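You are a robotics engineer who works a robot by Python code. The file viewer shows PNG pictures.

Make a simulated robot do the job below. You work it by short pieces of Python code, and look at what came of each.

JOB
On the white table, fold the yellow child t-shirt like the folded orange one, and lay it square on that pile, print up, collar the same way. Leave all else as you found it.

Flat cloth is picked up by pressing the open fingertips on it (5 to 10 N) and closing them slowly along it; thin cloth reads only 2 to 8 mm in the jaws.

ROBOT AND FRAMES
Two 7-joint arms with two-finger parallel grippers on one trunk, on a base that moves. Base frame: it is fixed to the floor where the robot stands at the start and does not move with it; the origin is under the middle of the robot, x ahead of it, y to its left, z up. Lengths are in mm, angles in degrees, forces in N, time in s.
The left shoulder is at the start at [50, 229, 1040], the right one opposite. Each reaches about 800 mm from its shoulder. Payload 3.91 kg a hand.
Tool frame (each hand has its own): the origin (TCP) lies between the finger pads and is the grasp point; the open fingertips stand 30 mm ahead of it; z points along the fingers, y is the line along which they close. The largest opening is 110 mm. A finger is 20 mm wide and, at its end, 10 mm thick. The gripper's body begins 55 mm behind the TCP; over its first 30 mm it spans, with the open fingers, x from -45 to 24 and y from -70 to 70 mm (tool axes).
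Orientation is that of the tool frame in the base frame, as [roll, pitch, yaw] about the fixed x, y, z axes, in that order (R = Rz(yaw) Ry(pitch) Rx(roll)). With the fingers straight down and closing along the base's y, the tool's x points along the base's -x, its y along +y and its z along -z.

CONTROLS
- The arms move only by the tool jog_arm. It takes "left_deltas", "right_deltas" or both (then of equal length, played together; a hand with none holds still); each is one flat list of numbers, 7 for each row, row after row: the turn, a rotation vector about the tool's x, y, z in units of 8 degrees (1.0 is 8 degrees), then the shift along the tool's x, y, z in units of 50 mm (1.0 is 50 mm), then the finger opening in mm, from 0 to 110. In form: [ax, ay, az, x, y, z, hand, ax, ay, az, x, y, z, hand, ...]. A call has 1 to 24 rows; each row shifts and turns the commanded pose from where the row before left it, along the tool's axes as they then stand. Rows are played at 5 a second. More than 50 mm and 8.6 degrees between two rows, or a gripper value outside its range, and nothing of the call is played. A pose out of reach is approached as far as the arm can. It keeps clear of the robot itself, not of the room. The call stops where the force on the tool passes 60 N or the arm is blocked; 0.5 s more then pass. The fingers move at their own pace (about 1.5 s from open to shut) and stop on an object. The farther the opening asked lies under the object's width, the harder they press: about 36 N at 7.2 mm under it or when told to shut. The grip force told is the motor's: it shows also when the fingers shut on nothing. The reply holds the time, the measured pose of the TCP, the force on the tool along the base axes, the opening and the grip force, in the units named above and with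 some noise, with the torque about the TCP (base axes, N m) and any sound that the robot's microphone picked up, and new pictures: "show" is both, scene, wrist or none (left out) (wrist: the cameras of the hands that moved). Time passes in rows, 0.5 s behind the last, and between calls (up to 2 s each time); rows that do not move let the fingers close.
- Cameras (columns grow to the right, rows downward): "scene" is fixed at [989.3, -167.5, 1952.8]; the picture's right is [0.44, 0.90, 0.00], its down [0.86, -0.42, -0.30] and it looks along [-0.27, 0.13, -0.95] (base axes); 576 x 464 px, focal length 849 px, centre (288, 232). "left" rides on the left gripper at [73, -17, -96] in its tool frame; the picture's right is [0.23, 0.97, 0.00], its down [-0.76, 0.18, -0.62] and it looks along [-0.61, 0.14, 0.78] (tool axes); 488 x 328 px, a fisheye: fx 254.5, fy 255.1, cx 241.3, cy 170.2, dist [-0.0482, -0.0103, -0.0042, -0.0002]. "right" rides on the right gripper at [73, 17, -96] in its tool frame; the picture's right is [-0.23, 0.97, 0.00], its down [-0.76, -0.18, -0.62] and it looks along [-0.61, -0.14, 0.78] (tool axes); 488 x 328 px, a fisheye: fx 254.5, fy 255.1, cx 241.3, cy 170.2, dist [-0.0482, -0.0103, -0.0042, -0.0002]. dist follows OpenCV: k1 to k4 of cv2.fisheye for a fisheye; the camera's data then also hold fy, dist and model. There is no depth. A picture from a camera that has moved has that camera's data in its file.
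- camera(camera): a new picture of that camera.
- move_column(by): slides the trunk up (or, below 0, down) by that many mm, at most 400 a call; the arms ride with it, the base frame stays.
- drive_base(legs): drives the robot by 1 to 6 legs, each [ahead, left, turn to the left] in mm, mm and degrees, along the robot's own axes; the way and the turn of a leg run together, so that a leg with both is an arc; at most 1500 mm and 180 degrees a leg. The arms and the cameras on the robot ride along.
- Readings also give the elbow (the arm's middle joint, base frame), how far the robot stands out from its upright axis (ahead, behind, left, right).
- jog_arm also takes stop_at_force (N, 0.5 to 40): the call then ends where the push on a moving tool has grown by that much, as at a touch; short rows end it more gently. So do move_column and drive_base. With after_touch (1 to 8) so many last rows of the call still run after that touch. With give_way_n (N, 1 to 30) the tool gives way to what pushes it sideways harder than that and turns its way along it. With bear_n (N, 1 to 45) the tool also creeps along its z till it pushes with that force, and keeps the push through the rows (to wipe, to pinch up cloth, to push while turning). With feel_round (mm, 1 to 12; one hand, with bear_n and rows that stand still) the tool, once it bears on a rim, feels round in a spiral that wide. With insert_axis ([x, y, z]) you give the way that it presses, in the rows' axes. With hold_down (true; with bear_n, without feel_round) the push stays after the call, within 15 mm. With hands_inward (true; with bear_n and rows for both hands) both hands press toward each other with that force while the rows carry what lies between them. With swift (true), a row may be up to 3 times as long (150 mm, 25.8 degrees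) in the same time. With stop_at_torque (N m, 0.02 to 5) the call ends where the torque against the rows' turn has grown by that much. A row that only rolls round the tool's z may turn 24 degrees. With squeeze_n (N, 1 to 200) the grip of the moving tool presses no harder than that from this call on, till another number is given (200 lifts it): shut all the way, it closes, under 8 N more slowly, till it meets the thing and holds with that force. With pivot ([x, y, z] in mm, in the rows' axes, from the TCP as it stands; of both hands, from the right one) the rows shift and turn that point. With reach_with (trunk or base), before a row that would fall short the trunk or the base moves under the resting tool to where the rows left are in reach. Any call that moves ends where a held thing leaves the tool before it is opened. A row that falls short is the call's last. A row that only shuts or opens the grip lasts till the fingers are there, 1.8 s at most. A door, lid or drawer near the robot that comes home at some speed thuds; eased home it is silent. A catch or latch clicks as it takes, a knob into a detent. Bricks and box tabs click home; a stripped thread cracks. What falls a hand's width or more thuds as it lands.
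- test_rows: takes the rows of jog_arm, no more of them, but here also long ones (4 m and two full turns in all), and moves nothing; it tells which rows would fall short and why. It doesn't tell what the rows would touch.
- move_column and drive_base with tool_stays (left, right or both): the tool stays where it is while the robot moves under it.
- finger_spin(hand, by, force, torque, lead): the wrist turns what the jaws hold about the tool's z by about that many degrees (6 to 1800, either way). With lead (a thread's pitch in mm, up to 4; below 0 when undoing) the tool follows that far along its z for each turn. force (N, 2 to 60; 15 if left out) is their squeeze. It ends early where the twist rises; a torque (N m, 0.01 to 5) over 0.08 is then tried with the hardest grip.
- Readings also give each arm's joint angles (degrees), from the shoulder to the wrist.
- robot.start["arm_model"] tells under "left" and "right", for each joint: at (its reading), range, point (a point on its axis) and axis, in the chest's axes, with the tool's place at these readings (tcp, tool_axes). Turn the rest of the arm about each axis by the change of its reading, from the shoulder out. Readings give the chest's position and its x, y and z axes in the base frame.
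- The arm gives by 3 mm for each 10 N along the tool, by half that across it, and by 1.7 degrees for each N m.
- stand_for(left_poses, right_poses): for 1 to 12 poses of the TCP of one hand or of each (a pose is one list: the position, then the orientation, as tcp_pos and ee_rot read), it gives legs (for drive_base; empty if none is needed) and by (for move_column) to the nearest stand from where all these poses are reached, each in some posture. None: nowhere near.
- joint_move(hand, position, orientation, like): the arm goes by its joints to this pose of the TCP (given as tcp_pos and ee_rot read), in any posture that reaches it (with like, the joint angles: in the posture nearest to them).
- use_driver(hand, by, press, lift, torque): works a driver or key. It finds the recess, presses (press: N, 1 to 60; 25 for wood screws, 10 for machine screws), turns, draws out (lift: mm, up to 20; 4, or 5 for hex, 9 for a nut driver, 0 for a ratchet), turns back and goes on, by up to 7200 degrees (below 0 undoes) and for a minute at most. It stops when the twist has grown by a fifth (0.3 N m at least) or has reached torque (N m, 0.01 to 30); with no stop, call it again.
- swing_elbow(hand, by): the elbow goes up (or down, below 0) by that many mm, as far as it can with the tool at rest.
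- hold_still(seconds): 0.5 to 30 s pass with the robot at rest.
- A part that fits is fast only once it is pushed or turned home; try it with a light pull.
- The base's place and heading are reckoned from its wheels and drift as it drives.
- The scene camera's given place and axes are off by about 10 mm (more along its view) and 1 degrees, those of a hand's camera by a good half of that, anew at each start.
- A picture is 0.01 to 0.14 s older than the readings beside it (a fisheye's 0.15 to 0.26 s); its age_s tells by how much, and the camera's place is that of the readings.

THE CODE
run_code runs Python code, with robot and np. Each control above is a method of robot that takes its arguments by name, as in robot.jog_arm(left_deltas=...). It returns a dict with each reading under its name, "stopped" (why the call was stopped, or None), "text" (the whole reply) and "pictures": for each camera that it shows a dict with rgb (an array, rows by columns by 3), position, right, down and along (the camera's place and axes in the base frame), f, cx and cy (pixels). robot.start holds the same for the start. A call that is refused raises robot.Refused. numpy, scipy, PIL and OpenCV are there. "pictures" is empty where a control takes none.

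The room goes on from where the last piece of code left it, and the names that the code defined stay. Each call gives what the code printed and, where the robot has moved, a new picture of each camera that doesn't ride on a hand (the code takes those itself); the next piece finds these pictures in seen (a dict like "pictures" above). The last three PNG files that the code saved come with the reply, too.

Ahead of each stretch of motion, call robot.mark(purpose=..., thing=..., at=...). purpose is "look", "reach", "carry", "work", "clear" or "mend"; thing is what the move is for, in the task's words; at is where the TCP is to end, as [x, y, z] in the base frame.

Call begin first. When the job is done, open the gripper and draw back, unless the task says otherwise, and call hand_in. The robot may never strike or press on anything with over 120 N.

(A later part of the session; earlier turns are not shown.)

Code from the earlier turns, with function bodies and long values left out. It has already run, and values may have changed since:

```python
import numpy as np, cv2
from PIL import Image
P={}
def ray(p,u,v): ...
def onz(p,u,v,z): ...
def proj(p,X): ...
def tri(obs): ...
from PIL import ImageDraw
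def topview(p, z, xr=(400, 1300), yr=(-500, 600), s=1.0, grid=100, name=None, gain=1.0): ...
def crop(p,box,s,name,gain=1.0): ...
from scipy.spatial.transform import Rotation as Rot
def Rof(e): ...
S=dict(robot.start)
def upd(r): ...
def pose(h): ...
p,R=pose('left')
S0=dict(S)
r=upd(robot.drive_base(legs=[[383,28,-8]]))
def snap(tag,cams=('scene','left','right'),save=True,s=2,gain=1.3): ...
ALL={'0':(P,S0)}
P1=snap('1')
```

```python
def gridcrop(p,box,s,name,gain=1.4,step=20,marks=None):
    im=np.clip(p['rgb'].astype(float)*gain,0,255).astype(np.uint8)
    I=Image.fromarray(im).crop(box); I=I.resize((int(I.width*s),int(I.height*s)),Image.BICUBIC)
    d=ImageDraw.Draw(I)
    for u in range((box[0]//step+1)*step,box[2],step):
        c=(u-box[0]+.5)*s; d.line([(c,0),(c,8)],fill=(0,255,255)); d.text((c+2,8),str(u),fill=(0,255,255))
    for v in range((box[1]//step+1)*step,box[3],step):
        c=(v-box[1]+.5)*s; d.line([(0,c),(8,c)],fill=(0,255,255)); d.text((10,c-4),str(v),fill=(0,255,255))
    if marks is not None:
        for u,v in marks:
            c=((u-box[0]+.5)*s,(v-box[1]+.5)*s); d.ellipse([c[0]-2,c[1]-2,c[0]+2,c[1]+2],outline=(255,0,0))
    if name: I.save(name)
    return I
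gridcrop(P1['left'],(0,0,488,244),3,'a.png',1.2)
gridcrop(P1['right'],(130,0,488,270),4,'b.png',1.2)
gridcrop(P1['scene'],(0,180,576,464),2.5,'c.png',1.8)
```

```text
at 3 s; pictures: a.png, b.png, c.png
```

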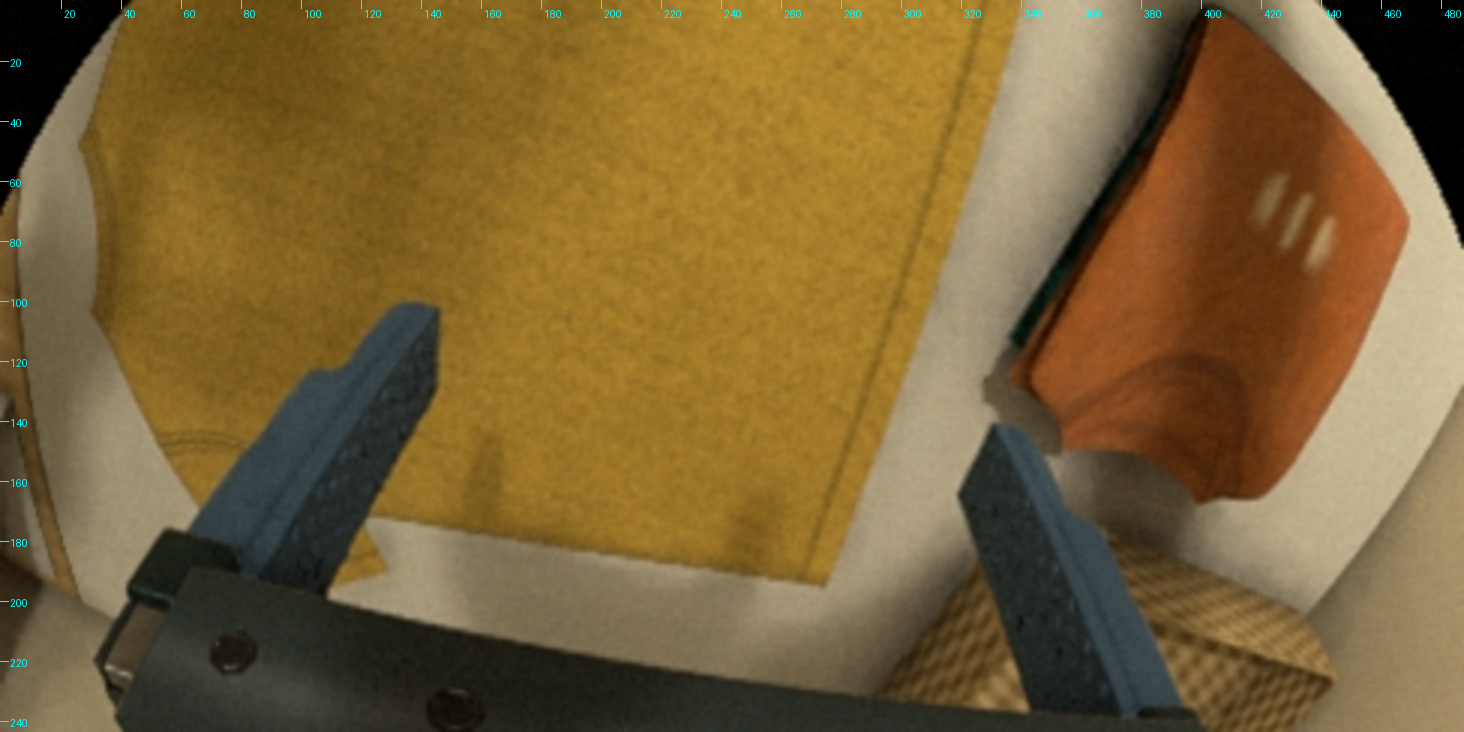

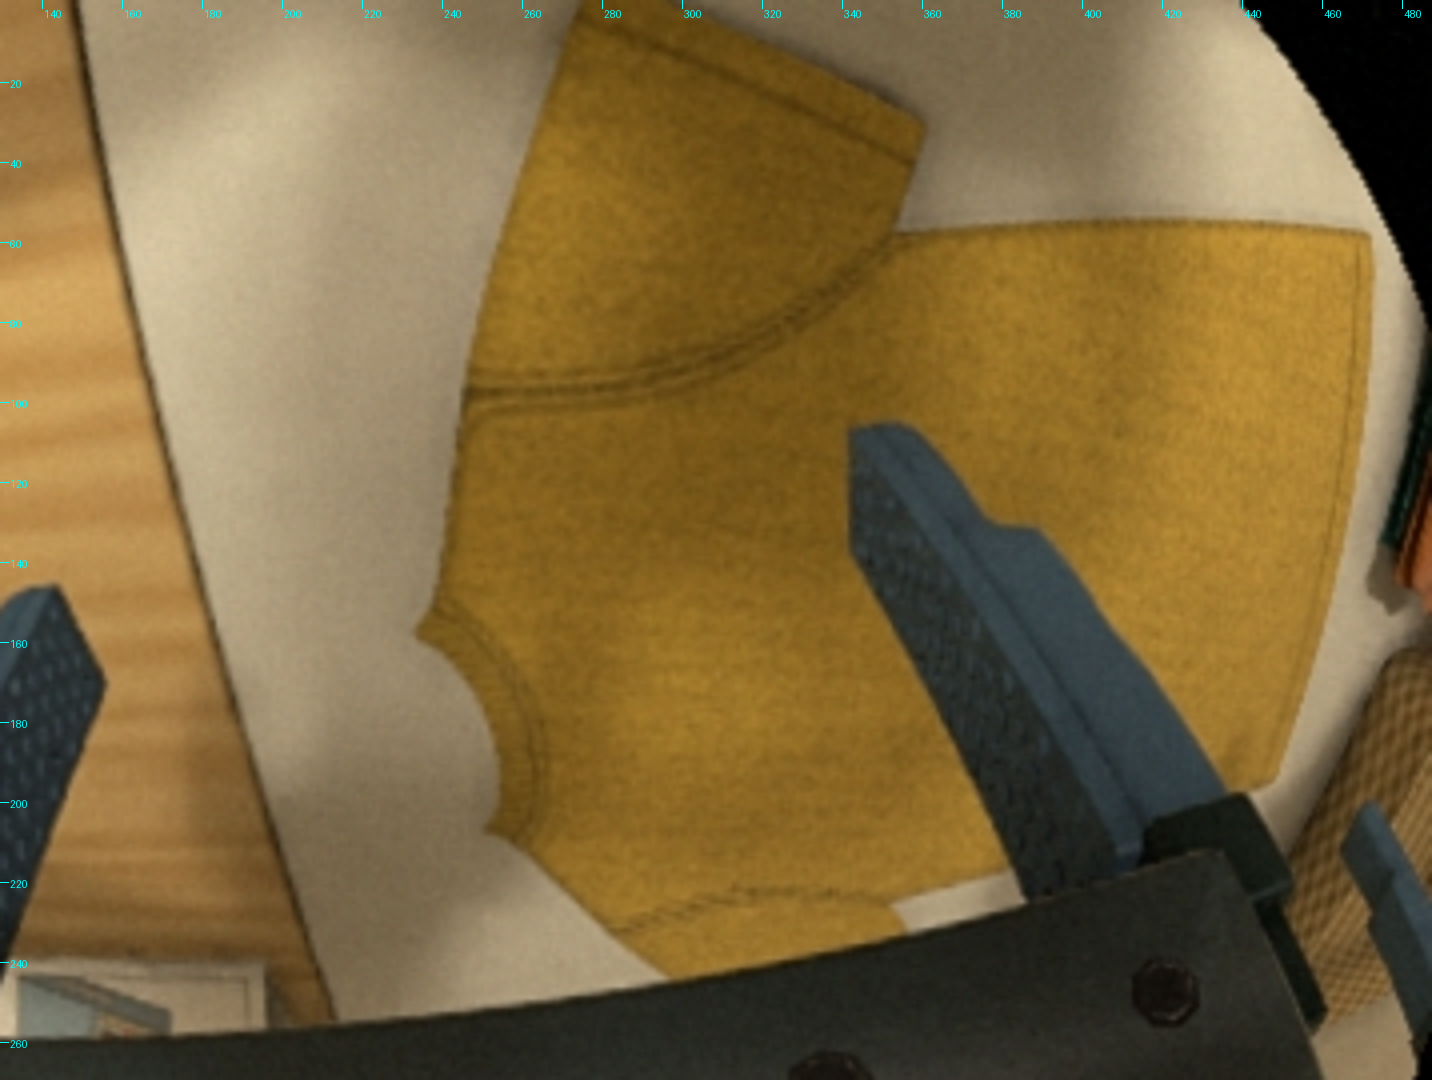

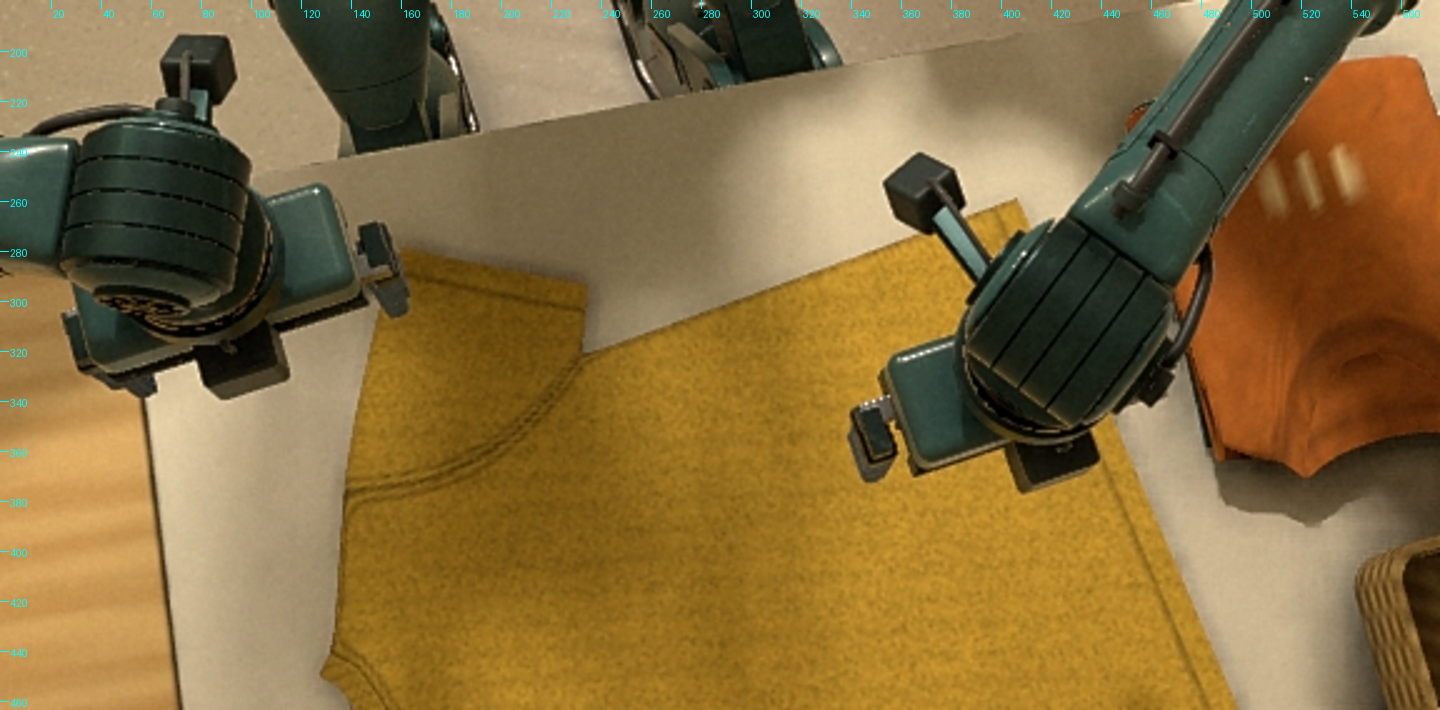

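```python
from scipy.optimize import least_squares
def corr(p,cam,x,St=None):
    q=dict(p)
    M=np.stack([p['right'],p['down'],p['along']],1)
    U,_,Vt=np.linalg.svd(M); M=U@Vt
    M2=M@Rot.from_rotvec(np.radians(x[3:6])).as_matrix()
    q['right'],q['down'],q['along']=M2[:,0],M2[:,1],M2[:,2]
    q['position']=p['position']+M@x[:3]
    return q
obs=[ # tag,cam,name,u,v
('1','left','neckN',25.5,48.2),('1','left','neckF',29.8,104.5),('1','left','shF',52.8,146.8),('1','left','slF2',128.5,189.8),('1','left','hemF',274.8,194.8),
('1','left','o_neckR',353.5,148.5),('1','left','o_p2',431.5,73.2),('1','left','o_p1',422.5,66.2),('1','left','o_p3',439.5,81.2),
('1','right','slN2',361.2,30.2),('1','right','pitN',352.8,57.8),('1','right','hemN',472.2,57.8),('1','right','shN',246,98),('1','right','neckN',233.2,157.8),('1','right','neckF',250.5,207),('1','right','shF',282.5,233.2),('1','right','pitF',352.5,225.8),('1','right','hemF',448.5,194.8),
('1','scene','slN2',234.3,293.9),('1','scene','pitN',233.1,321.1),('1','scene','hemN',406.3,258.7),('1','scene','shN',137.1,377.1),('1','scene','neckN',127.5,449.1),('1','scene','slN1',160.5,279.3),
('1','scene','o_neckR',522.7,370.3),('1','scene','o_p1',507.9,255.5),('1','scene','o_p2',523.1,252.3),('1','scene','o_p3',538.3,248.7),('1','scene','tc',48.5,260),
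('0','left','tc',10.5,75),('0','right','tc',204.5,186.5),('0','left','slN1',55.5,127),('0','right','slN1',290.5,216),('0','right','slN2',332.8,229),('0','left','hemN',228,216),
]
tips=[('1','scene','right',(-1,60,30),159.5,305.9,1.5),('1','scene','right',(-1,-60,30),59.5,337.5,1.5),('1','scene','left',(-1,-60,30),348.3,371.9,1.5),
('0','scene','left',(-1,-60,30),261,84,1.5),('0','scene','left',(-1,60,30),345,49,1.5),
('1','left','left',(1,-55,30),145.8,102.2,1.5),('1','left','left',(-1,-55,30),145.2,128.8,1.5),('1','left','left',(1,55,30),330.8,140.8,1.5),('1','left','left',(-1,55,30),318.8,164.2,1.5),
('1','right','right',(1,55,30),341.8,106.5,1.5),('1','right','right',(-1,55,30),342,137.5,1.5),('1','right','right',(1,-55,30),143.8,145.8,1.5),('1','right','right',(-1,-55,30),155.8,170.8,1.5)]
def bundle(obs,tips,zfix=None,verbose=True):
    names=sorted({o[2] for o in obs})
    tags=sorted({(o[0],o[1]) for o in obs if o[1]!='scene'}|{(t[0],t[2]) for t in tips})
    x0=[0]*18+[760,10]+[0]*(6*len(tags))
    for n in names:
        o=[o for o in obs if o[2]==n][0]; x0+=list(onz(ALL[o[0]][0][o[1]],o[3],o[4],790 if n.startswith('o_') else 760))
    ci={'scene':0,'left':6,'right':12}; b=20+6*len(tags)
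    def hand(x,tag,h):
        i=20+6*tags.index((tag,h)); return x[i:i+3],Rot.from_rotvec(np.radians(x[i+3:i+6])).as_matrix()
    def cam(x,tag,c):
        q=corr(ALL[tag][0][c],c,x[ci[c]:ci[c]+6])
        if c!='scene':
            t,Rr=hand(x,tag,c); p0=np.array(ALL[tag][1][c+'_tcp_pos'])
            q['position']=p0+t+Rr@(q['position']-p0)
            for k in('right','down','along'): q[k]=Rr@q[k]
        return q
    def res(x,show=False):
        r=[]
        C={}
        for tag,c,n,u,v in obs:
            if (tag,c) not in C: C[tag,c]=cam(x,tag,c)
            X=x[b+3*names.index(n):][:3]; e=proj(C[tag,c],X)-[u,v]; r+=list(e/0.8)
            if show and np.abs(e).max()>1: print(tag,c,n,e.round(1))
        for tag,c,h,tp,u,v,sg in tips:
            if (tag,c) not in C: C[tag,c]=cam(x,tag,c)
            St=ALL[tag][1]; t,Rr=hand(x,tag,h)
            X=np.array(St[h+'_tcp_pos'])+t+Rr@Rof(St[h+'_ee_rot'])@np.array([tp[0]*x[19],tp[1],tp[2]])
            e=proj(C[tag,c],X)-[u,v]; r+=list(e/sg)
            if show and np.abs(e).max()>1: print(tag,c,h,tp,e.round(1))
        for i,n in enumerate(names):
            if not n.startswith('o_'): r.append((x[b+3*i+2]-x[18]-(0 if n=='tc' else 2))/1.5)
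        r+=list(x[0:3]/[8,8,14])+list(x[3:6]/0.8)
        for k in(6,12): r+=list(x[k:k+3]/4)+list(x[k+3:k+6]/0.5)
        for j,(tag,h) in enumerate(tags):
            i=20+6*j; r+=list(x[i:i+3]/([6,6,2.5] if tag=='0' else 2.5))+list(x[i+3:i+6]/0.3)
        r.append((x[19]-10)/2)
        if zfix is not None: r.append((x[18]-zfix)/1.5)
        return np.array(r)
    s=least_squares(res,np.array(x0,float),loss='soft_l1'); x=s.x
    if verbose:
        res(x,True); print('cost',s.cost,'table z',x[18],'half w',x[19])
        for c in ci: print(c,x[ci[c]:ci[c]+6].round(2))
        for j,t in enumerate(tags): print(t,x[20+6*j:26+6*j].round(1))
    return {c:x[ci[c]:ci[c]+6] for c in ci},x[18],{n:x[b+3*i:b+3*i+3] for i,n in enumerate(names)}
CAL,ZT,LM=bundle(obs,tips)
for n,v in LM.items(): print(n,v.round(1))
def C(p,c): return corr(p,c,CAL[c])
topview(C(P1['left'],'left'),ZT,name='a.png',xr=(600,1350),yr=(-450,600),s=1.2,gain=1.2)
topview(C(P1['right'],'right'),ZT,name='b.png',xr=(600,1350),yr=(-450,600),s=1.2,gain=1.2)
topview(C(P['scene'],'scene'),ZT,name='c.png',xr=(500,1250),yr=(-450,600),s=1.2,gain=1.6)
```

```text
1 scene left (-1, -60, 30) [ 2.6 -1.1]
0 scene left (-1, -60, 30) [ 1.1 -0.2]
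0 scene left (-1, 60, 30) [-0.4 -1.3]
1 left left (-1, -55, 30) [-0.1  1.9]
cost 13.483387461156482 table z 778.8450497967692 half w 9.425974257925684
scene [ 5.89 -8.91 13.47 -0.04  0.67  0.14]
left [ 1.71  0.27  0.17  0.04  0.03 -0.  ]
right [ 0.08 -4.12 11.27  0.18 -0.09 -0.44]
('0', 'left') [ 0.2 -3.   0.   0.   0.  -0.1]
('0', 'right') [ 1.3 -1.3  0.9 -0.1 -0.   0.1]
('1', 'left') [-1.7 -1.  -0.2  0.   0.  -0. ]
('1', 'right') [ 1.9  0.9 -0.6  0.   0.1 -0.1]
hemF [1099.   116.   781.1]
hemN [771.4 146.8 780.8]
neckF [ 944.6 -321.2  780.6]
neckN [ 838.8 -310.7  780.8]
o_neckR [980.9 206.  806.9]
o_p1 [836.2 264.9 820.6]
o_p2 [840.7 287.4 817.9]
o_p3 [845.8 308.8 818.1]
pitF [1076.1 -146.9  780.8]
pitN [ 744.7 -112.9  780.5]
shF [1034.1 -286.8  780.8]
shN [ 757.5 -261.5  781.2]
slF2 [1115.9 -135.9  780.8]
slN1 [ 646.1 -178.2  781.4]
slN2 [710.5 -94.  781.2]
tc [ 549.4 -308.9  778.1]
at 3 s; pictures: a.png, b.png, c.png
```

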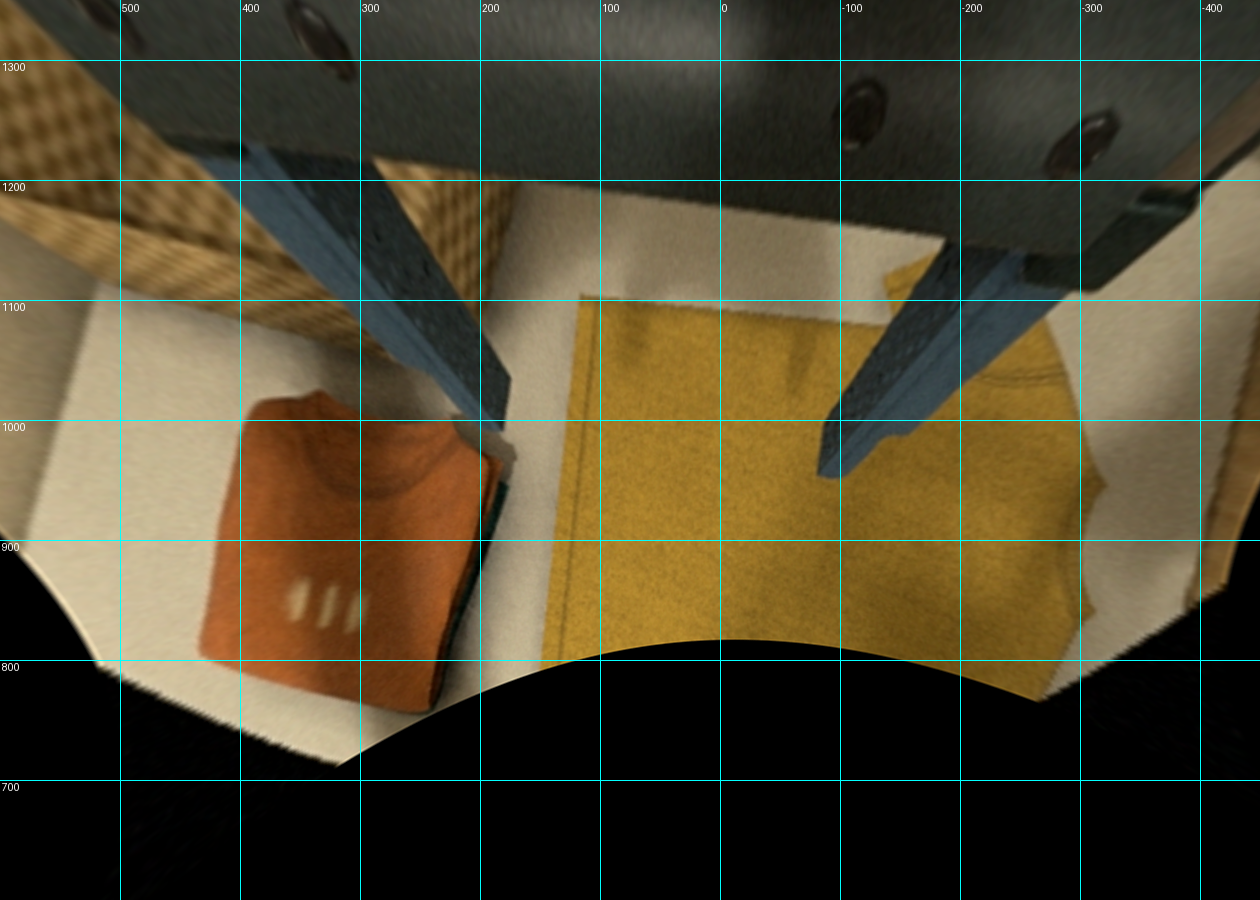

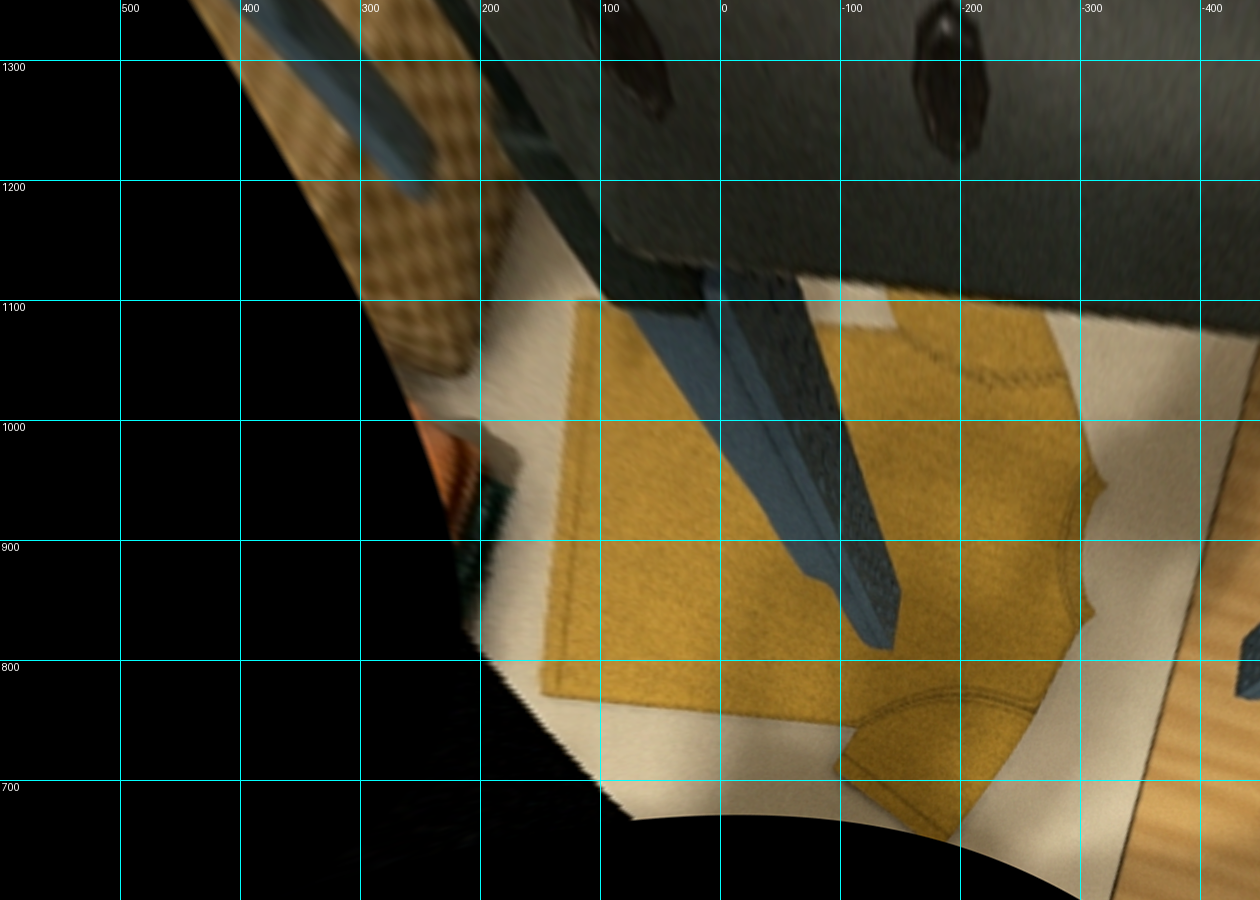

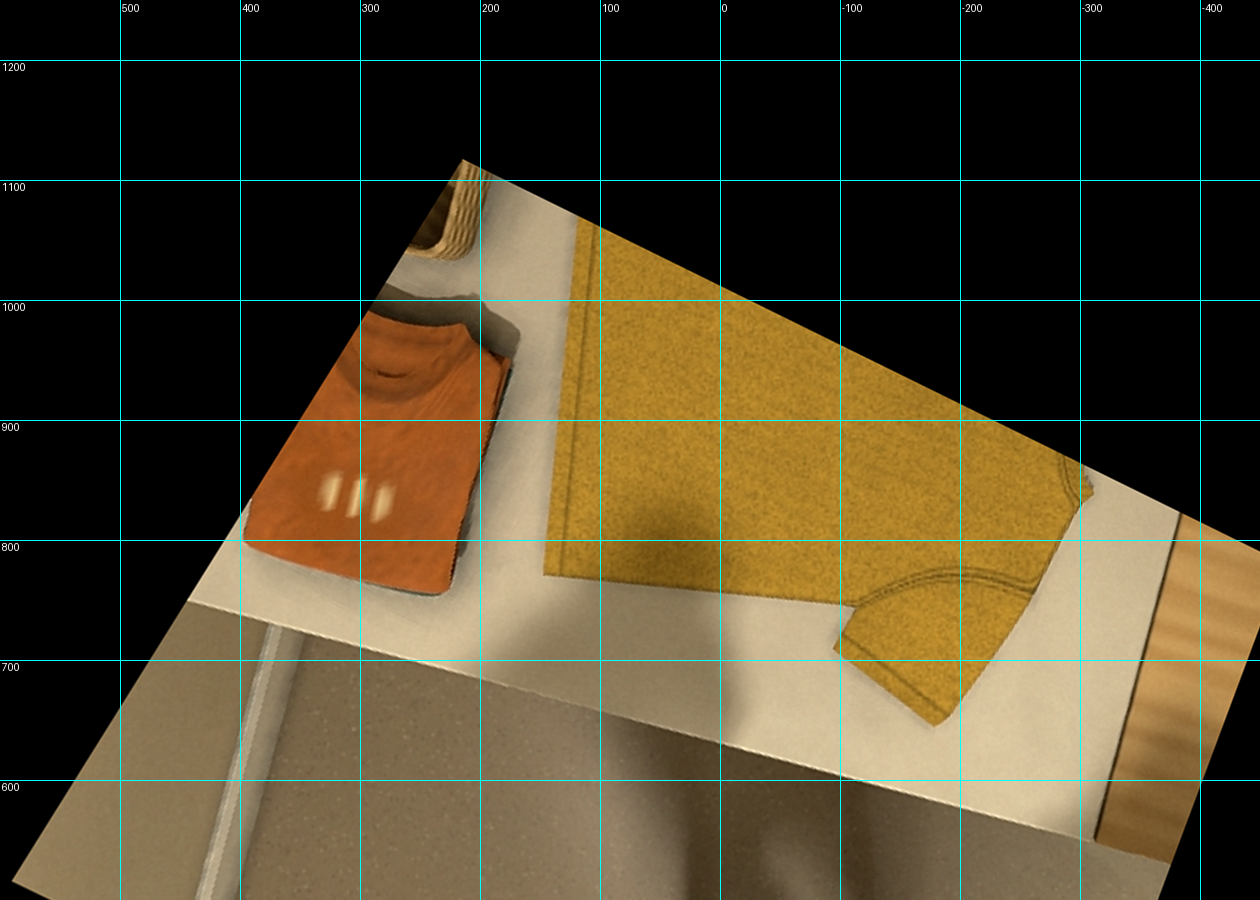

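```python
a=np.mean([np.arctan2(*(LM[f]-LM[n])[[1,0]]) for f,n in [('hemF','hemN'),('pitF','pitN'),('shF','shN'),('slF2','slN2')]])
print('shirt heading',np.degrees(a))
eu=np.array([np.cos(a),np.sin(a),0]); ev=np.array([-np.sin(a),np.cos(a),0]); ez=np.array([0,0,1.])
O=(LM['neckN']+LM['neckF'])/2; O[2]=0
O=O+eu*np.mean([((LM[f]+LM[n])/2-O)@eu for f,n in [('hemF','hemN'),('pitF','pitN'),('shF','shN'),('slF2','slN2'),('neckF','neckN')]])
def W(u,v,z): return O+eu*u+ev*v+ez*z
def UV(X): X=np.asarray(X,float)-O; return np.array([X@eu,X@ev,X[2]])
print('O',O)
for n,v in LM.items(): print(n,UV(v).round(1))
print('robot',UV([377.7,3.8,0]))
sc=C(P['scene'],'scene'); lc=C(P1['left'],'left')
for n,(u,v) in dict(nearR=(451,229),nearR2=(455,223),nearL=(567,203),farR=(487,358),farRlow=(486,364),neckR=(522.7,370.3),neckmid=(570,353)).items():
    print('scene',n,onz(sc,u,v,812).round())
for n,(u,v) in dict(nearR=(403,3),nearL=(470,73),farL=(420,165.5),neckL=(399.5,167.2),neckR=(353.5,148.5),farR=(343,128)).items():
    print('left',n,onz(lc,u,v,812).round())
topview(lc,812,name='a.png',xr=(700,1100),yr=(100,500),s=2.2,gain=1.2,grid=50)
topview(sc,812,name='b.png',xr=(700,1100),yr=(100,500),s=2.2,gain=1.6,grid=50)
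s1=C(P1['scene'],'scene')
for z in (750,850,950,1050): print('belly',z,onz(s1,215,117,z).round())
```

```text
shirt heading -5.593666808580096
O [ 892.09964569 -315.9644825     0.        ]
hemF [163.8 450.  781.1]
hemN [-165.2  448.8  780.8]
neckF [ 5.280e+01 -1.000e-01  7.806e+02]
neckN [-5.360e+01  1.000e-01  7.808e+02]
o_neckR [ 37.5 528.1 806.9]
o_p1 [-112.2  572.7  820.6]
o_p2 [-110.   595.5  817.9]
o_p3 [-106.9  617.3  818.1]
pitF [166.6 186.2 780.8]
pitN [-166.5  187.7  780.5]
shF [138.5  42.8 780.8]
shN [-139.3   41.1  781.2]
slF2 [205.2 201.1 780.8]
slN1 [-258.3  113.2  781.4]
slN2 [-202.4  203.2  781.2]
tc [-341.7  -26.4  778.1]
robot [-543.11853604  268.10180073    0.        ]
scene nearR [767. 216. 812.]
scene nearR2 [761. 226. 812.]
scene nearL [805. 383. 812.]
scene farR [946. 170. 812.]
scene farRlow [952. 165. 812.]
scene neckR [981. 205. 812.]
scene neckmid [989. 274. 812.]
left nearR [766. 221. 812.]
left nearL [806. 392. 812.]
left farL [994. 348. 812.]
left neckL [1002.  302.  812.]
left neckR [980. 203. 812.]
left farR [952. 177. 812.]
belly 750 [438.  -1. 750.]
belly 850 [484. -14. 850.]
belly 950 [529. -27. 950.]
belly 1050 [ 575.  -40. 1050.]
at 3 s; pictures: a.png, b.png
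```

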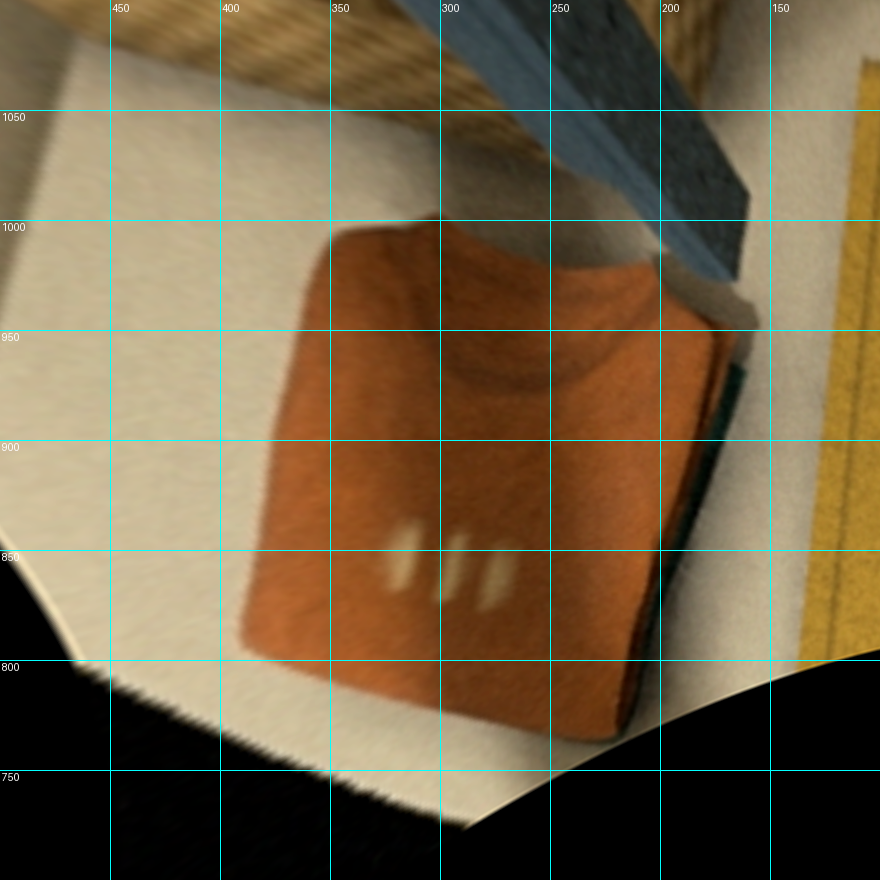

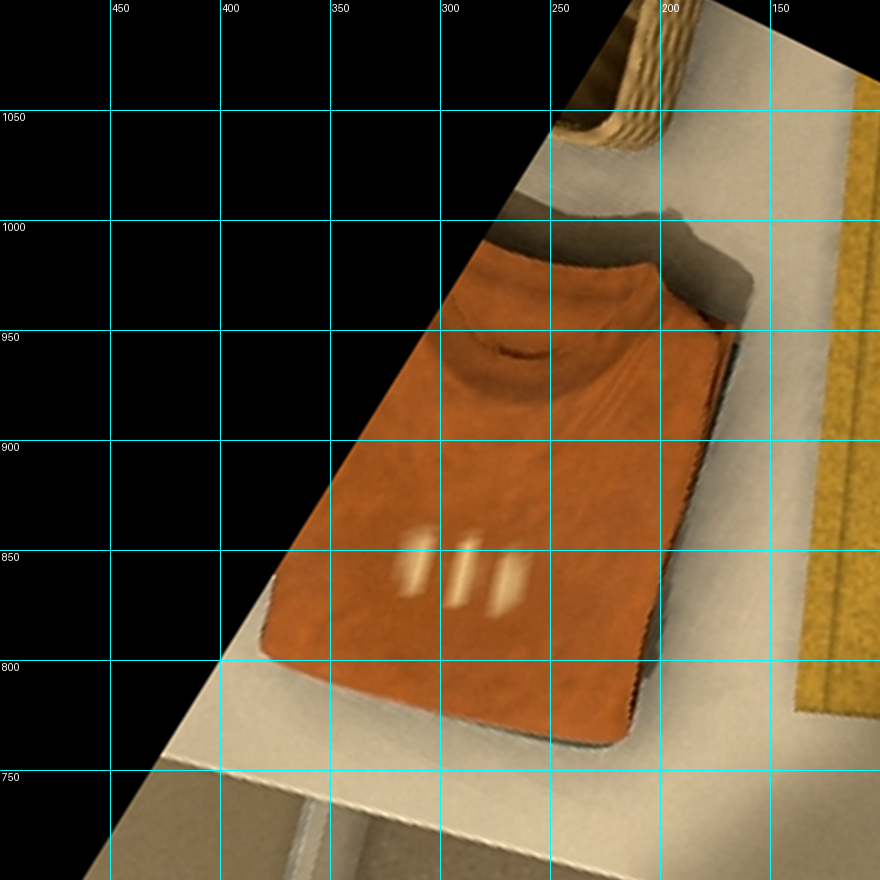

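```python
AM=robot.start['arm_model']
def fk(h,q,full=False):
    m=AM[h]; R=np.eye(3); t=np.zeros(3); pts=[];axs=[]
    for i in range(7):
        ax=np.array(m['axis'][i]); ax=ax/np.linalg.norm(ax); pt=np.array(m['point'][i])
        pts.append(R@pt+t); axs.append(R@ax)
        Ri=cv2.Rodrigues(ax*np.radians(q[i]-m['at'][i]))[0]
        t=t+R@(pt-Ri@pt); R=R@Ri
    p=R@np.array(m['tcp'])+t; Rt=R@np.array(m['tool_axes'])
    return (p,Rt,np.array(pts),np.array(axs)) if full else (p,Rt)
print(AM['left']['tool_axes'],Rof(S0['left_ee_rot']).round(4))
def Rz(d): return Rot.from_euler('z',d,degrees=True).as_matrix()
def ik(h,p,R,base,q0=None,margin=3):
    # base=(x,y,heading,chest z)
    Rb=Rz(base[2]); pc=Rb.T@(p-np.array([base[0],base[1],base[3]])); Rc=Rb.T@R
    rg=np.array(AM[h]['range']); lo=rg[:,0]+margin; hi=rg[:,1]-margin; lo[3]=12
    q=np.clip(np.array(S[h+'_joint angles'] if q0 is None else q0,float),lo,hi)
    for it in range(120):
        pp,RR,pts,axs=fk(h,q,True)
        e=np.r_[pc-pp,200*cv2.Rodrigues(Rc@RR.T)[0].ravel()]
        if np.linalg.norm(e)<0.3: break
        J=np.r_[np.cross(axs,pp-pts).T,200*axs.T]
        for k in range(3):
            dq=np.degrees(J.T@np.linalg.solve(J@J.T+400*np.eye(6),e))
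            bad=((q<=lo)&(dq<0))|((q>=hi)&(dq>0))
            if not bad.any(): break
            J=J*(~bad)
        dq*=min(1,15/max(np.abs(dq).max(),1e-9)); q=np.clip(q+dq,lo,hi)
    return q,np.linalg.norm(e),Rb@pts[3]+np.array([base[0],base[1],base[3]])
HD=np.degrees(a)
R0=np.array([[-1,0,0],[0,1,0],[0,0,-1.]])
def ori(tilt=0,yaw=0,roll=0,hd=None):
    # tilt>0: fingers point forward (about closing axis); roll>0: fingers point to the hand's left (+y)
    return Rz((HD if hd is None else hd)+yaw)@Rot.from_euler('x',roll,degrees=True).as_matrix()@Rot.from_euler('y',-tilt,degrees=True).as_matrix()@R0
def tcp(tip,R): return np.asarray(tip,float)-30*R[:,2]
def stand(u,v,hd,z): return (*W(u,v,0)[:2],hd,z)
for st in [(-543,268,-8,1040),(-543,268,-8,1140),(-460,268,-8,1040),(-460,268,-8,1140),(-460,268,-8,1220)]:
    b=stand(*st); print('stand',st)
    for nm,h,u,v in [('nearstart','left',-155,400),('nearstart','right',-232,140),('nearend','left',-30,400),('nearend','right',46,140),('farstart','left',155,400),('farstart','right',232,140),('farend','left',30,400),('farend','right',-46,140)]:
        ok=[]
        for t in range(-60,61,10):
            R=ori(t); q,e,el=ik(h,tcp(W(u,v,781),R),R,b)
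            if e<1: ok.append(t)
        print('  ',nm,h,ok)
```

```text
[[-1.0, -0.0029, 0.0031], [-0.0029, 1.0, -0.0051], [-0.0031, -0.0051, -1.0]] [[-1.     -0.0035 -0.0035]
 [-0.0035  1.     -0.0052]
 [ 0.0035 -0.0052 -1.    ]]
stand (-543, 268, -8, 1040)
   nearstart left [-60, -50, -40, -30, -20, -10, 0, 10, 20, 30]
   nearstart right [-60, -50, -40, -30, -20, -10, 0, 10]
   nearend left [-30, -20, -10, 0, 10, 20, 30, 40, 50, 60]
   nearend right [-10, 0, 10, 20, 30, 40, 50, 60]
   farstart left [10, 20, 30, 40, 50, 60]
   farstart right [40, 50, 60]
   farend left [-20, -10, 0, 10, 20, 30, 40, 50, 60]
   farend right [-30, -20, -10, 0, 10, 20, 30, 40, 50]
stand (-543, 268, -8, 1140)
   nearstart left [-60, -50, -40, -30, -20, -10, 0, 10, 20, 30, 40, 50, 60]
   nearstart right [-60, -50, -40, -30, -20, -10, 0, 10, 20, 30]
   nearend left [-30, -20, -10, 0, 10, 20, 30, 40, 50, 60]
   nearend right [-10, 0, 10, 20, 30, 40, 50]
   farstart left [20, 30, 40, 50, 60]
   farstart right [60]
   farend left [-10, 0, 10, 20, 30, 40, 50, 60]
   farend right [-30, -20, -10, 0, 10, 20, 30, 40]
stand (-460, 268, -8, 1040)
   nearstart left [-60, -50, -40, -30, -20, -10, 0]
   nearstart right [-60, -50, -40, -30, -20, -10]
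   nearend left [-50, -40, -30, -20, -10, 0, 10, 20, 30, 40, 50, 60]
   nearend right [-30, -20, -10, 0, 10, 20, 30, 40, 50]
   farstart left [-10, 0, 10, 20, 30, 40, 50, 60]
   farstart right [20, 30, 40, 50, 60]
   farend left [-40, -30, -20, -10, 0, 10, 20, 30, 40, 50, 60]
   farend right [-50, -40, -30, -20, -10, 0, 10, 20, 30, 40, 50]
stand (-460, 268, -8, 1140)
   nearstart left [-60, -50, -40, -30, -20, -10, 0, 10, 20, 50, 60]
   nearstart right [-60, -50, -40, -30, -20, -10, 0]
   nearend left [-50, -40, -30, -20, -10, 0, 10, 20, 30, 40, 50, 60]
   nearend right [-30, -20, -10, 0, 10, 20, 30, 40]
   farstart left [0, 10, 20, 30, 40, 50, 60]
   farstart right [20, 30, 40, 50]
   farend left [-40, -30, -20, -10, 0, 10, 20, 30, 40, 50, 60]
   farend right [-50, -40, -30, -20, -10, 0, 10, 20, 30, 40]
stand (-460, 268, -8, 1220)
   nearstart left [-60, -50, -40, -30, -20, -10, 0, 10, 20, 30, 40, 50, 60]
   nearstart right [-60, -50, -40, -30, -20, -10, 0, 10, 20]
   nearend left [-40, -30, -20, -10, 0, 10, 20, 30, 40, 50, 60]
   nearend right [-20, -10, 0, 10, 20, 30, 40]
   farstart left [0, 10, 20, 30, 40, 50, 60]
   farstart right [30, 40, 50]
   farend left [-30, -20, -10, 0, 10, 20, 30, 40, 50, 60]
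   farend right [-40, -30, -20, -10, 0, 10, 20, 30]
at 3 s; pictures: none, as the robot has not moved
```

```python
from scipy.spatial.transform import Slerp
from scipy.interpolate import PchipInterpolator
for h in AM: AM[h]['tool_axes']=np.array(AM[h]['tool_axes']).T.tolist()
def tip(h): p,R=pose(h); return p+30*R[:,2]
OPEN={'left':110.,'right':110.}
def rows_from(h,poses,start=None):
    p,R=pose(h) if start is None else start; out=[]
    for q,Q,w in poses:
        out+=list(np.degrees(Rot.from_matrix(R.T@Q).as_rotvec())/8)+list(R.T@(q-p)/50)+[float(np.clip(w,0,110))]
        p,R=q,Q
    return [float(x) for x in out]
def path(h,wps,n,ease=True,ts=None):
    # wps: list of (tip position, R, opening); smooth path from the present pose, n rows
    p0,Rs=pose(h); T=[tip(h)]+[np.array(w[0],float) for w in wps]; RR=[Rs]+[w[1] for w in wps]; Wd=[OPEN[h]]+[w[2] for w in wps]
    k=np.linspace(0,1,len(T)) if ts is None else np.r_[0,ts]
    f=PchipInterpolator(k,np.array(T)) if len(T)>2 else (lambda s:T[0]+(T[1]-T[0])*s); sl=Slerp(k,Rot.from_matrix(RR))
    out=[]
    for i in range(1,n+1):
        s=i/n
        if ease: s=0.5*s+0.5*(1-np.cos(np.pi*s))/2
        s=min(s,1.0)
        R=sl(s).as_matrix(); out.append((tcp(f(s),R),R,np.interp(s,k,Wd)))
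    return out
def status(r=None):
    if r is not None: print('stopped:',r.get('stopped'),'clock',r['clock'])
    for h in('left','right'):
        print(h,'tip uvz',UV(tip(h)).round(1),'xyz',tip(h).round(1),'rot',S[h+'_ee_rot'],'F',S[h+'_contact_force'],'w',S[h+'_width'],'gf',S[h+'_gripper_force'],'\n    q',S[h+'_joint angles'],'elbow',S[h+'_elbow'])
    print('base',S['robot x, y, heading'],'chest',S['chest position'])
def play(L=None,Rr=None,test=False,**kw):
    args={}
    if L: args['left_deltas']=rows_from('left',L)
    if Rr: args['right_deltas']=rows_from('right',Rr)
    if test:
        r=robot.test_rows(**args); print(r['text'][:900]); return r
    r=upd(robot.jog_arm(**args,**kw))
    if L: OPEN['left']=L[-1][2]
    if Rr: OPEN['right']=Rr[-1][2]
    extra=[l for l in r['text'].split('\n') if l.split(':')[0] not in r]
    status(r); print(extra); return r
upd(r)
gL=(-162,414); gR=(-237.3,141.3)
L=path('left',[(W(*gL,805),ori(0,0),40)],9)
Rr=path('right',[(W(*gR,805),ori(0,-32),40)],9)
t=play(L,Rr,test=True)
```

```text
every row is in reach
at 3 s; pictures: scene
```

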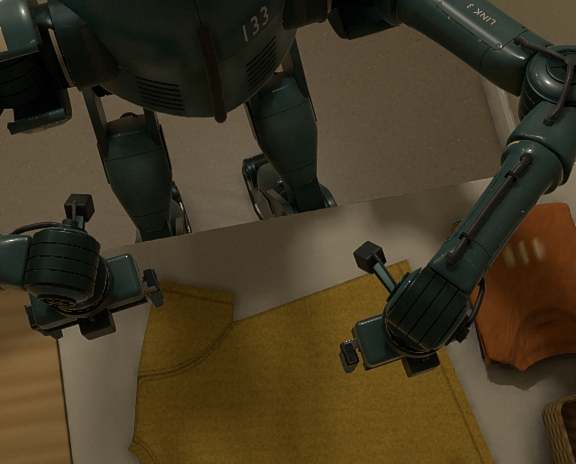

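```python
robot.mark(purpose='reach',thing='near hem corner and near sleeve of the yellow t-shirt',at=[float(x) for x in W(*gL,811)])
r=play(L,Rr)
P2=snap('2',save=False)
def fingers(h,z=None):
    p,R=pose(h); w=S[h+'_width']/2; out=[]
    for s in(-1,1):
        for x,y in[(-10,w),(10,w),(10,w+10),(-10,w+10)]:
            X=p+R@np.array([x,s*y,30])
            if z is not None: X=X+R[:,2]*(z-X[2])/R[2,2]
            out.append(X)
    return np.array(out)
def show(Pp,z=781,extra=None,s=2.5):
    for h in('left','right'):
        if h in Pp:
            pts=list(fingers(h,z))+([] if extra is None else list(extra))
            gridcrop(Pp[h],(0,0,488,280),s,h+'.png',1.2,marks=proj(C(Pp[h],h),np.array(pts)))
    gridcrop(Pp['scene'],(0,100,576,464),2.2,'scene.png',1.7,marks=None if extra is None else proj(C(Pp['scene'],'scene'),np.array(extra)))
show(P2,extra=[LM[k] for k in LM if not k.startswith('o_')])
```

```text
stopped: None clock 4.9
left tip uvz [-161.9  414.7  804.4] xyz [771.4 112.5 804.4] rot [-180.0, 0.0, 174.2] F [0.0, 0.0, 0.5] w 40.0 gf 0.1 
    q [95.4, 47.5, -99.4, 122.0, 90.2, -83.4, 76.3] elbow [710.9, 404.9, 1059.1]
right tip uvz [-237.2  141.8  804.5] xyz [ 669.8 -151.7  804.5] rot [-179.9, 0.1, 142.3] F [0.0, -0.1, 0.0] w 40.0 gf 0.0 
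    q [102.1, 38.2, -105.9, 131.8, -88.4, 77.7, -58.2] elbow [620.1, -440.0, 1089.1]
base [378.8, 2.2, -8.2] chest [378.3, 3.3, 1040.7]
[]
at 5 s; pictures: scene, left.png, right.png, scene.png
```

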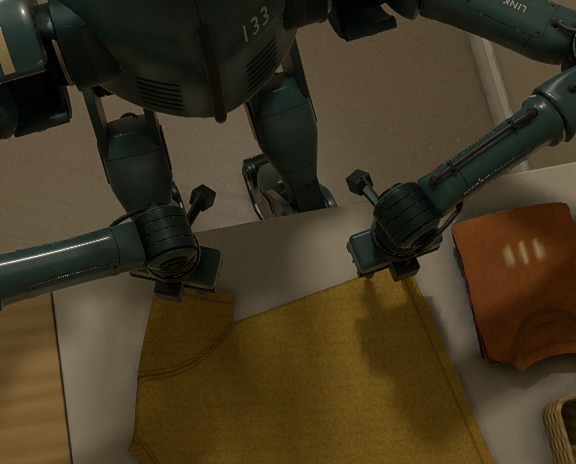

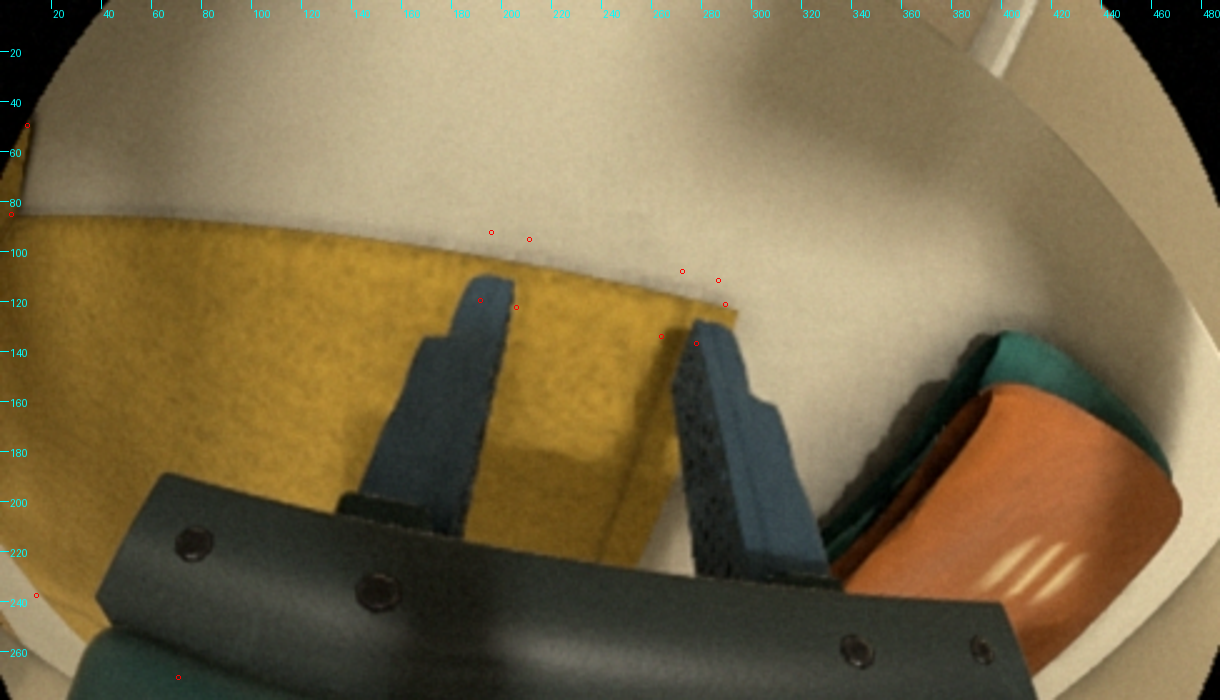

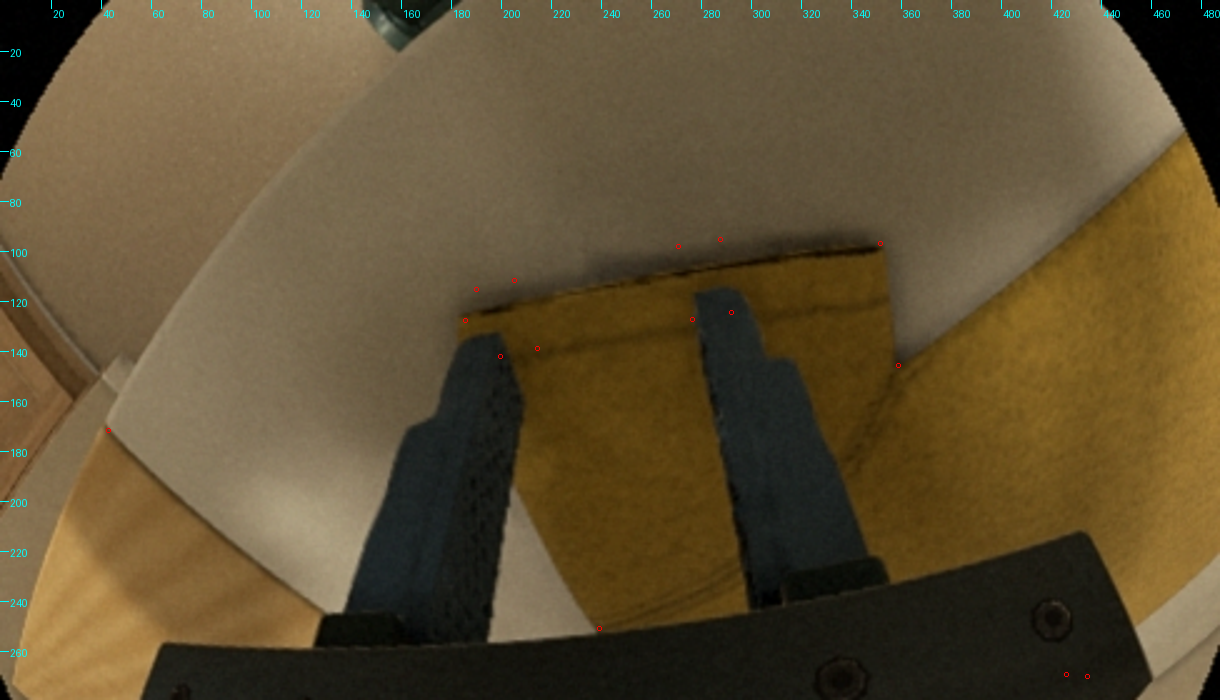

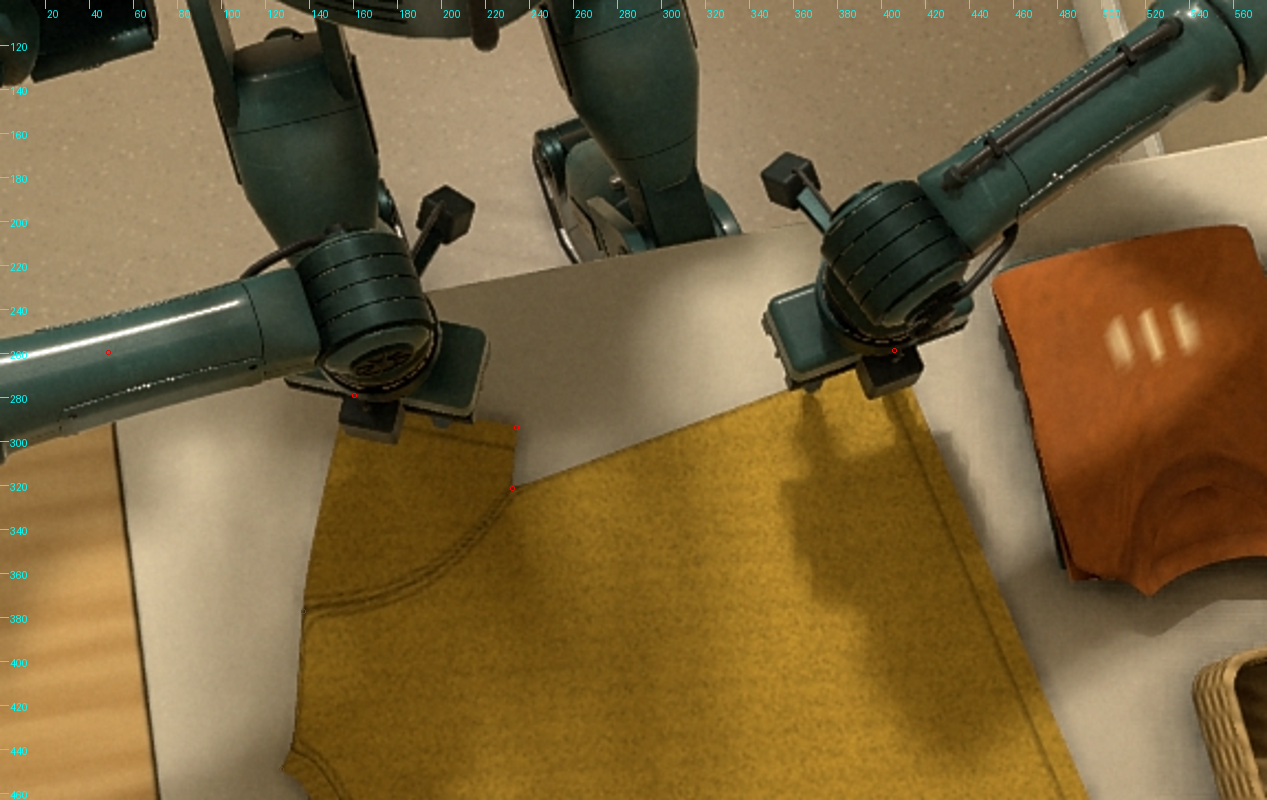

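```python
gL=(-161,416.5); gR=(-236.5,141.5)
L=path('left',[(W(*gL,787),ori(0,0),40)],3); Rr=path('right',[(W(*gR,787),ori(0,-32),40)],3)
r=play(L,Rr)
def still(h,n,w=None):
    p,R=pose(h); return [(p,R,OPEN[h] if w is None else w)]*n
r=play(still('left',6),still('right',6),bear_n=7)
P3=snap('3',save=False); show(P3,z=None)
```

```text
stopped: None clock 5.9
left tip uvz [-160.7  415.5  787.9] xyz [772.7 113.2 787.9] rot [180.0, 0.0, 174.7] F [0.0, 0.1, 0.1] w 40.0 gf 0.0 
    q [93.4, 47.5, -100.5, 121.4, 87.8, -82.0, 76.6] elbow [712.1, 404.8, 1050.1]
right tip uvz [-236.3  141.2  787.4] xyz [ 670.7 -152.4  787.4] rot [-179.9, 0.1, 142.3] F [0.1, 0.1, 0.2] w 40.0 gf 0.1 
    q [100.0, 37.9, -107.6, 131.3, -91.6, 76.4, -57.9] elbow [622.0, -440.0, 1078.9]
base [378.8, 2.2, -8.2] chest [378.3, 3.3, 1040.7]
[]
stopped: None clock 7.2
left tip uvz [-160.   416.3  783.4] xyz [773.4 113.9 783.4] rot [179.9, 0.2, 174.7] F [-1.1, 1.2, 7.5] w 40.0 gf 0.3 
    q [92.8, 47.4, -100.8, 121.3, 86.9, -81.6, 76.7] elbow [712.0, 404.2, 1047.9]
right tip uvz [-236.6  141.7  784.7] xyz [ 670.5 -151.9  784.7] rot [180.0, 0.2, 142.3] F [-0.2, -1.2, 7.7] w 40.0 gf 0.1 
    q [99.5, 37.8, -107.8, 131.2, -92.2, 76.2, -57.8] elbow [623.1, -439.1, 1077.1]
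base [378.8, 2.2, -8.2] chest [377.6, 3.3, 1040.8]
[]
at 7 s; pictures: scene, left.png, right.png, scene.png
```

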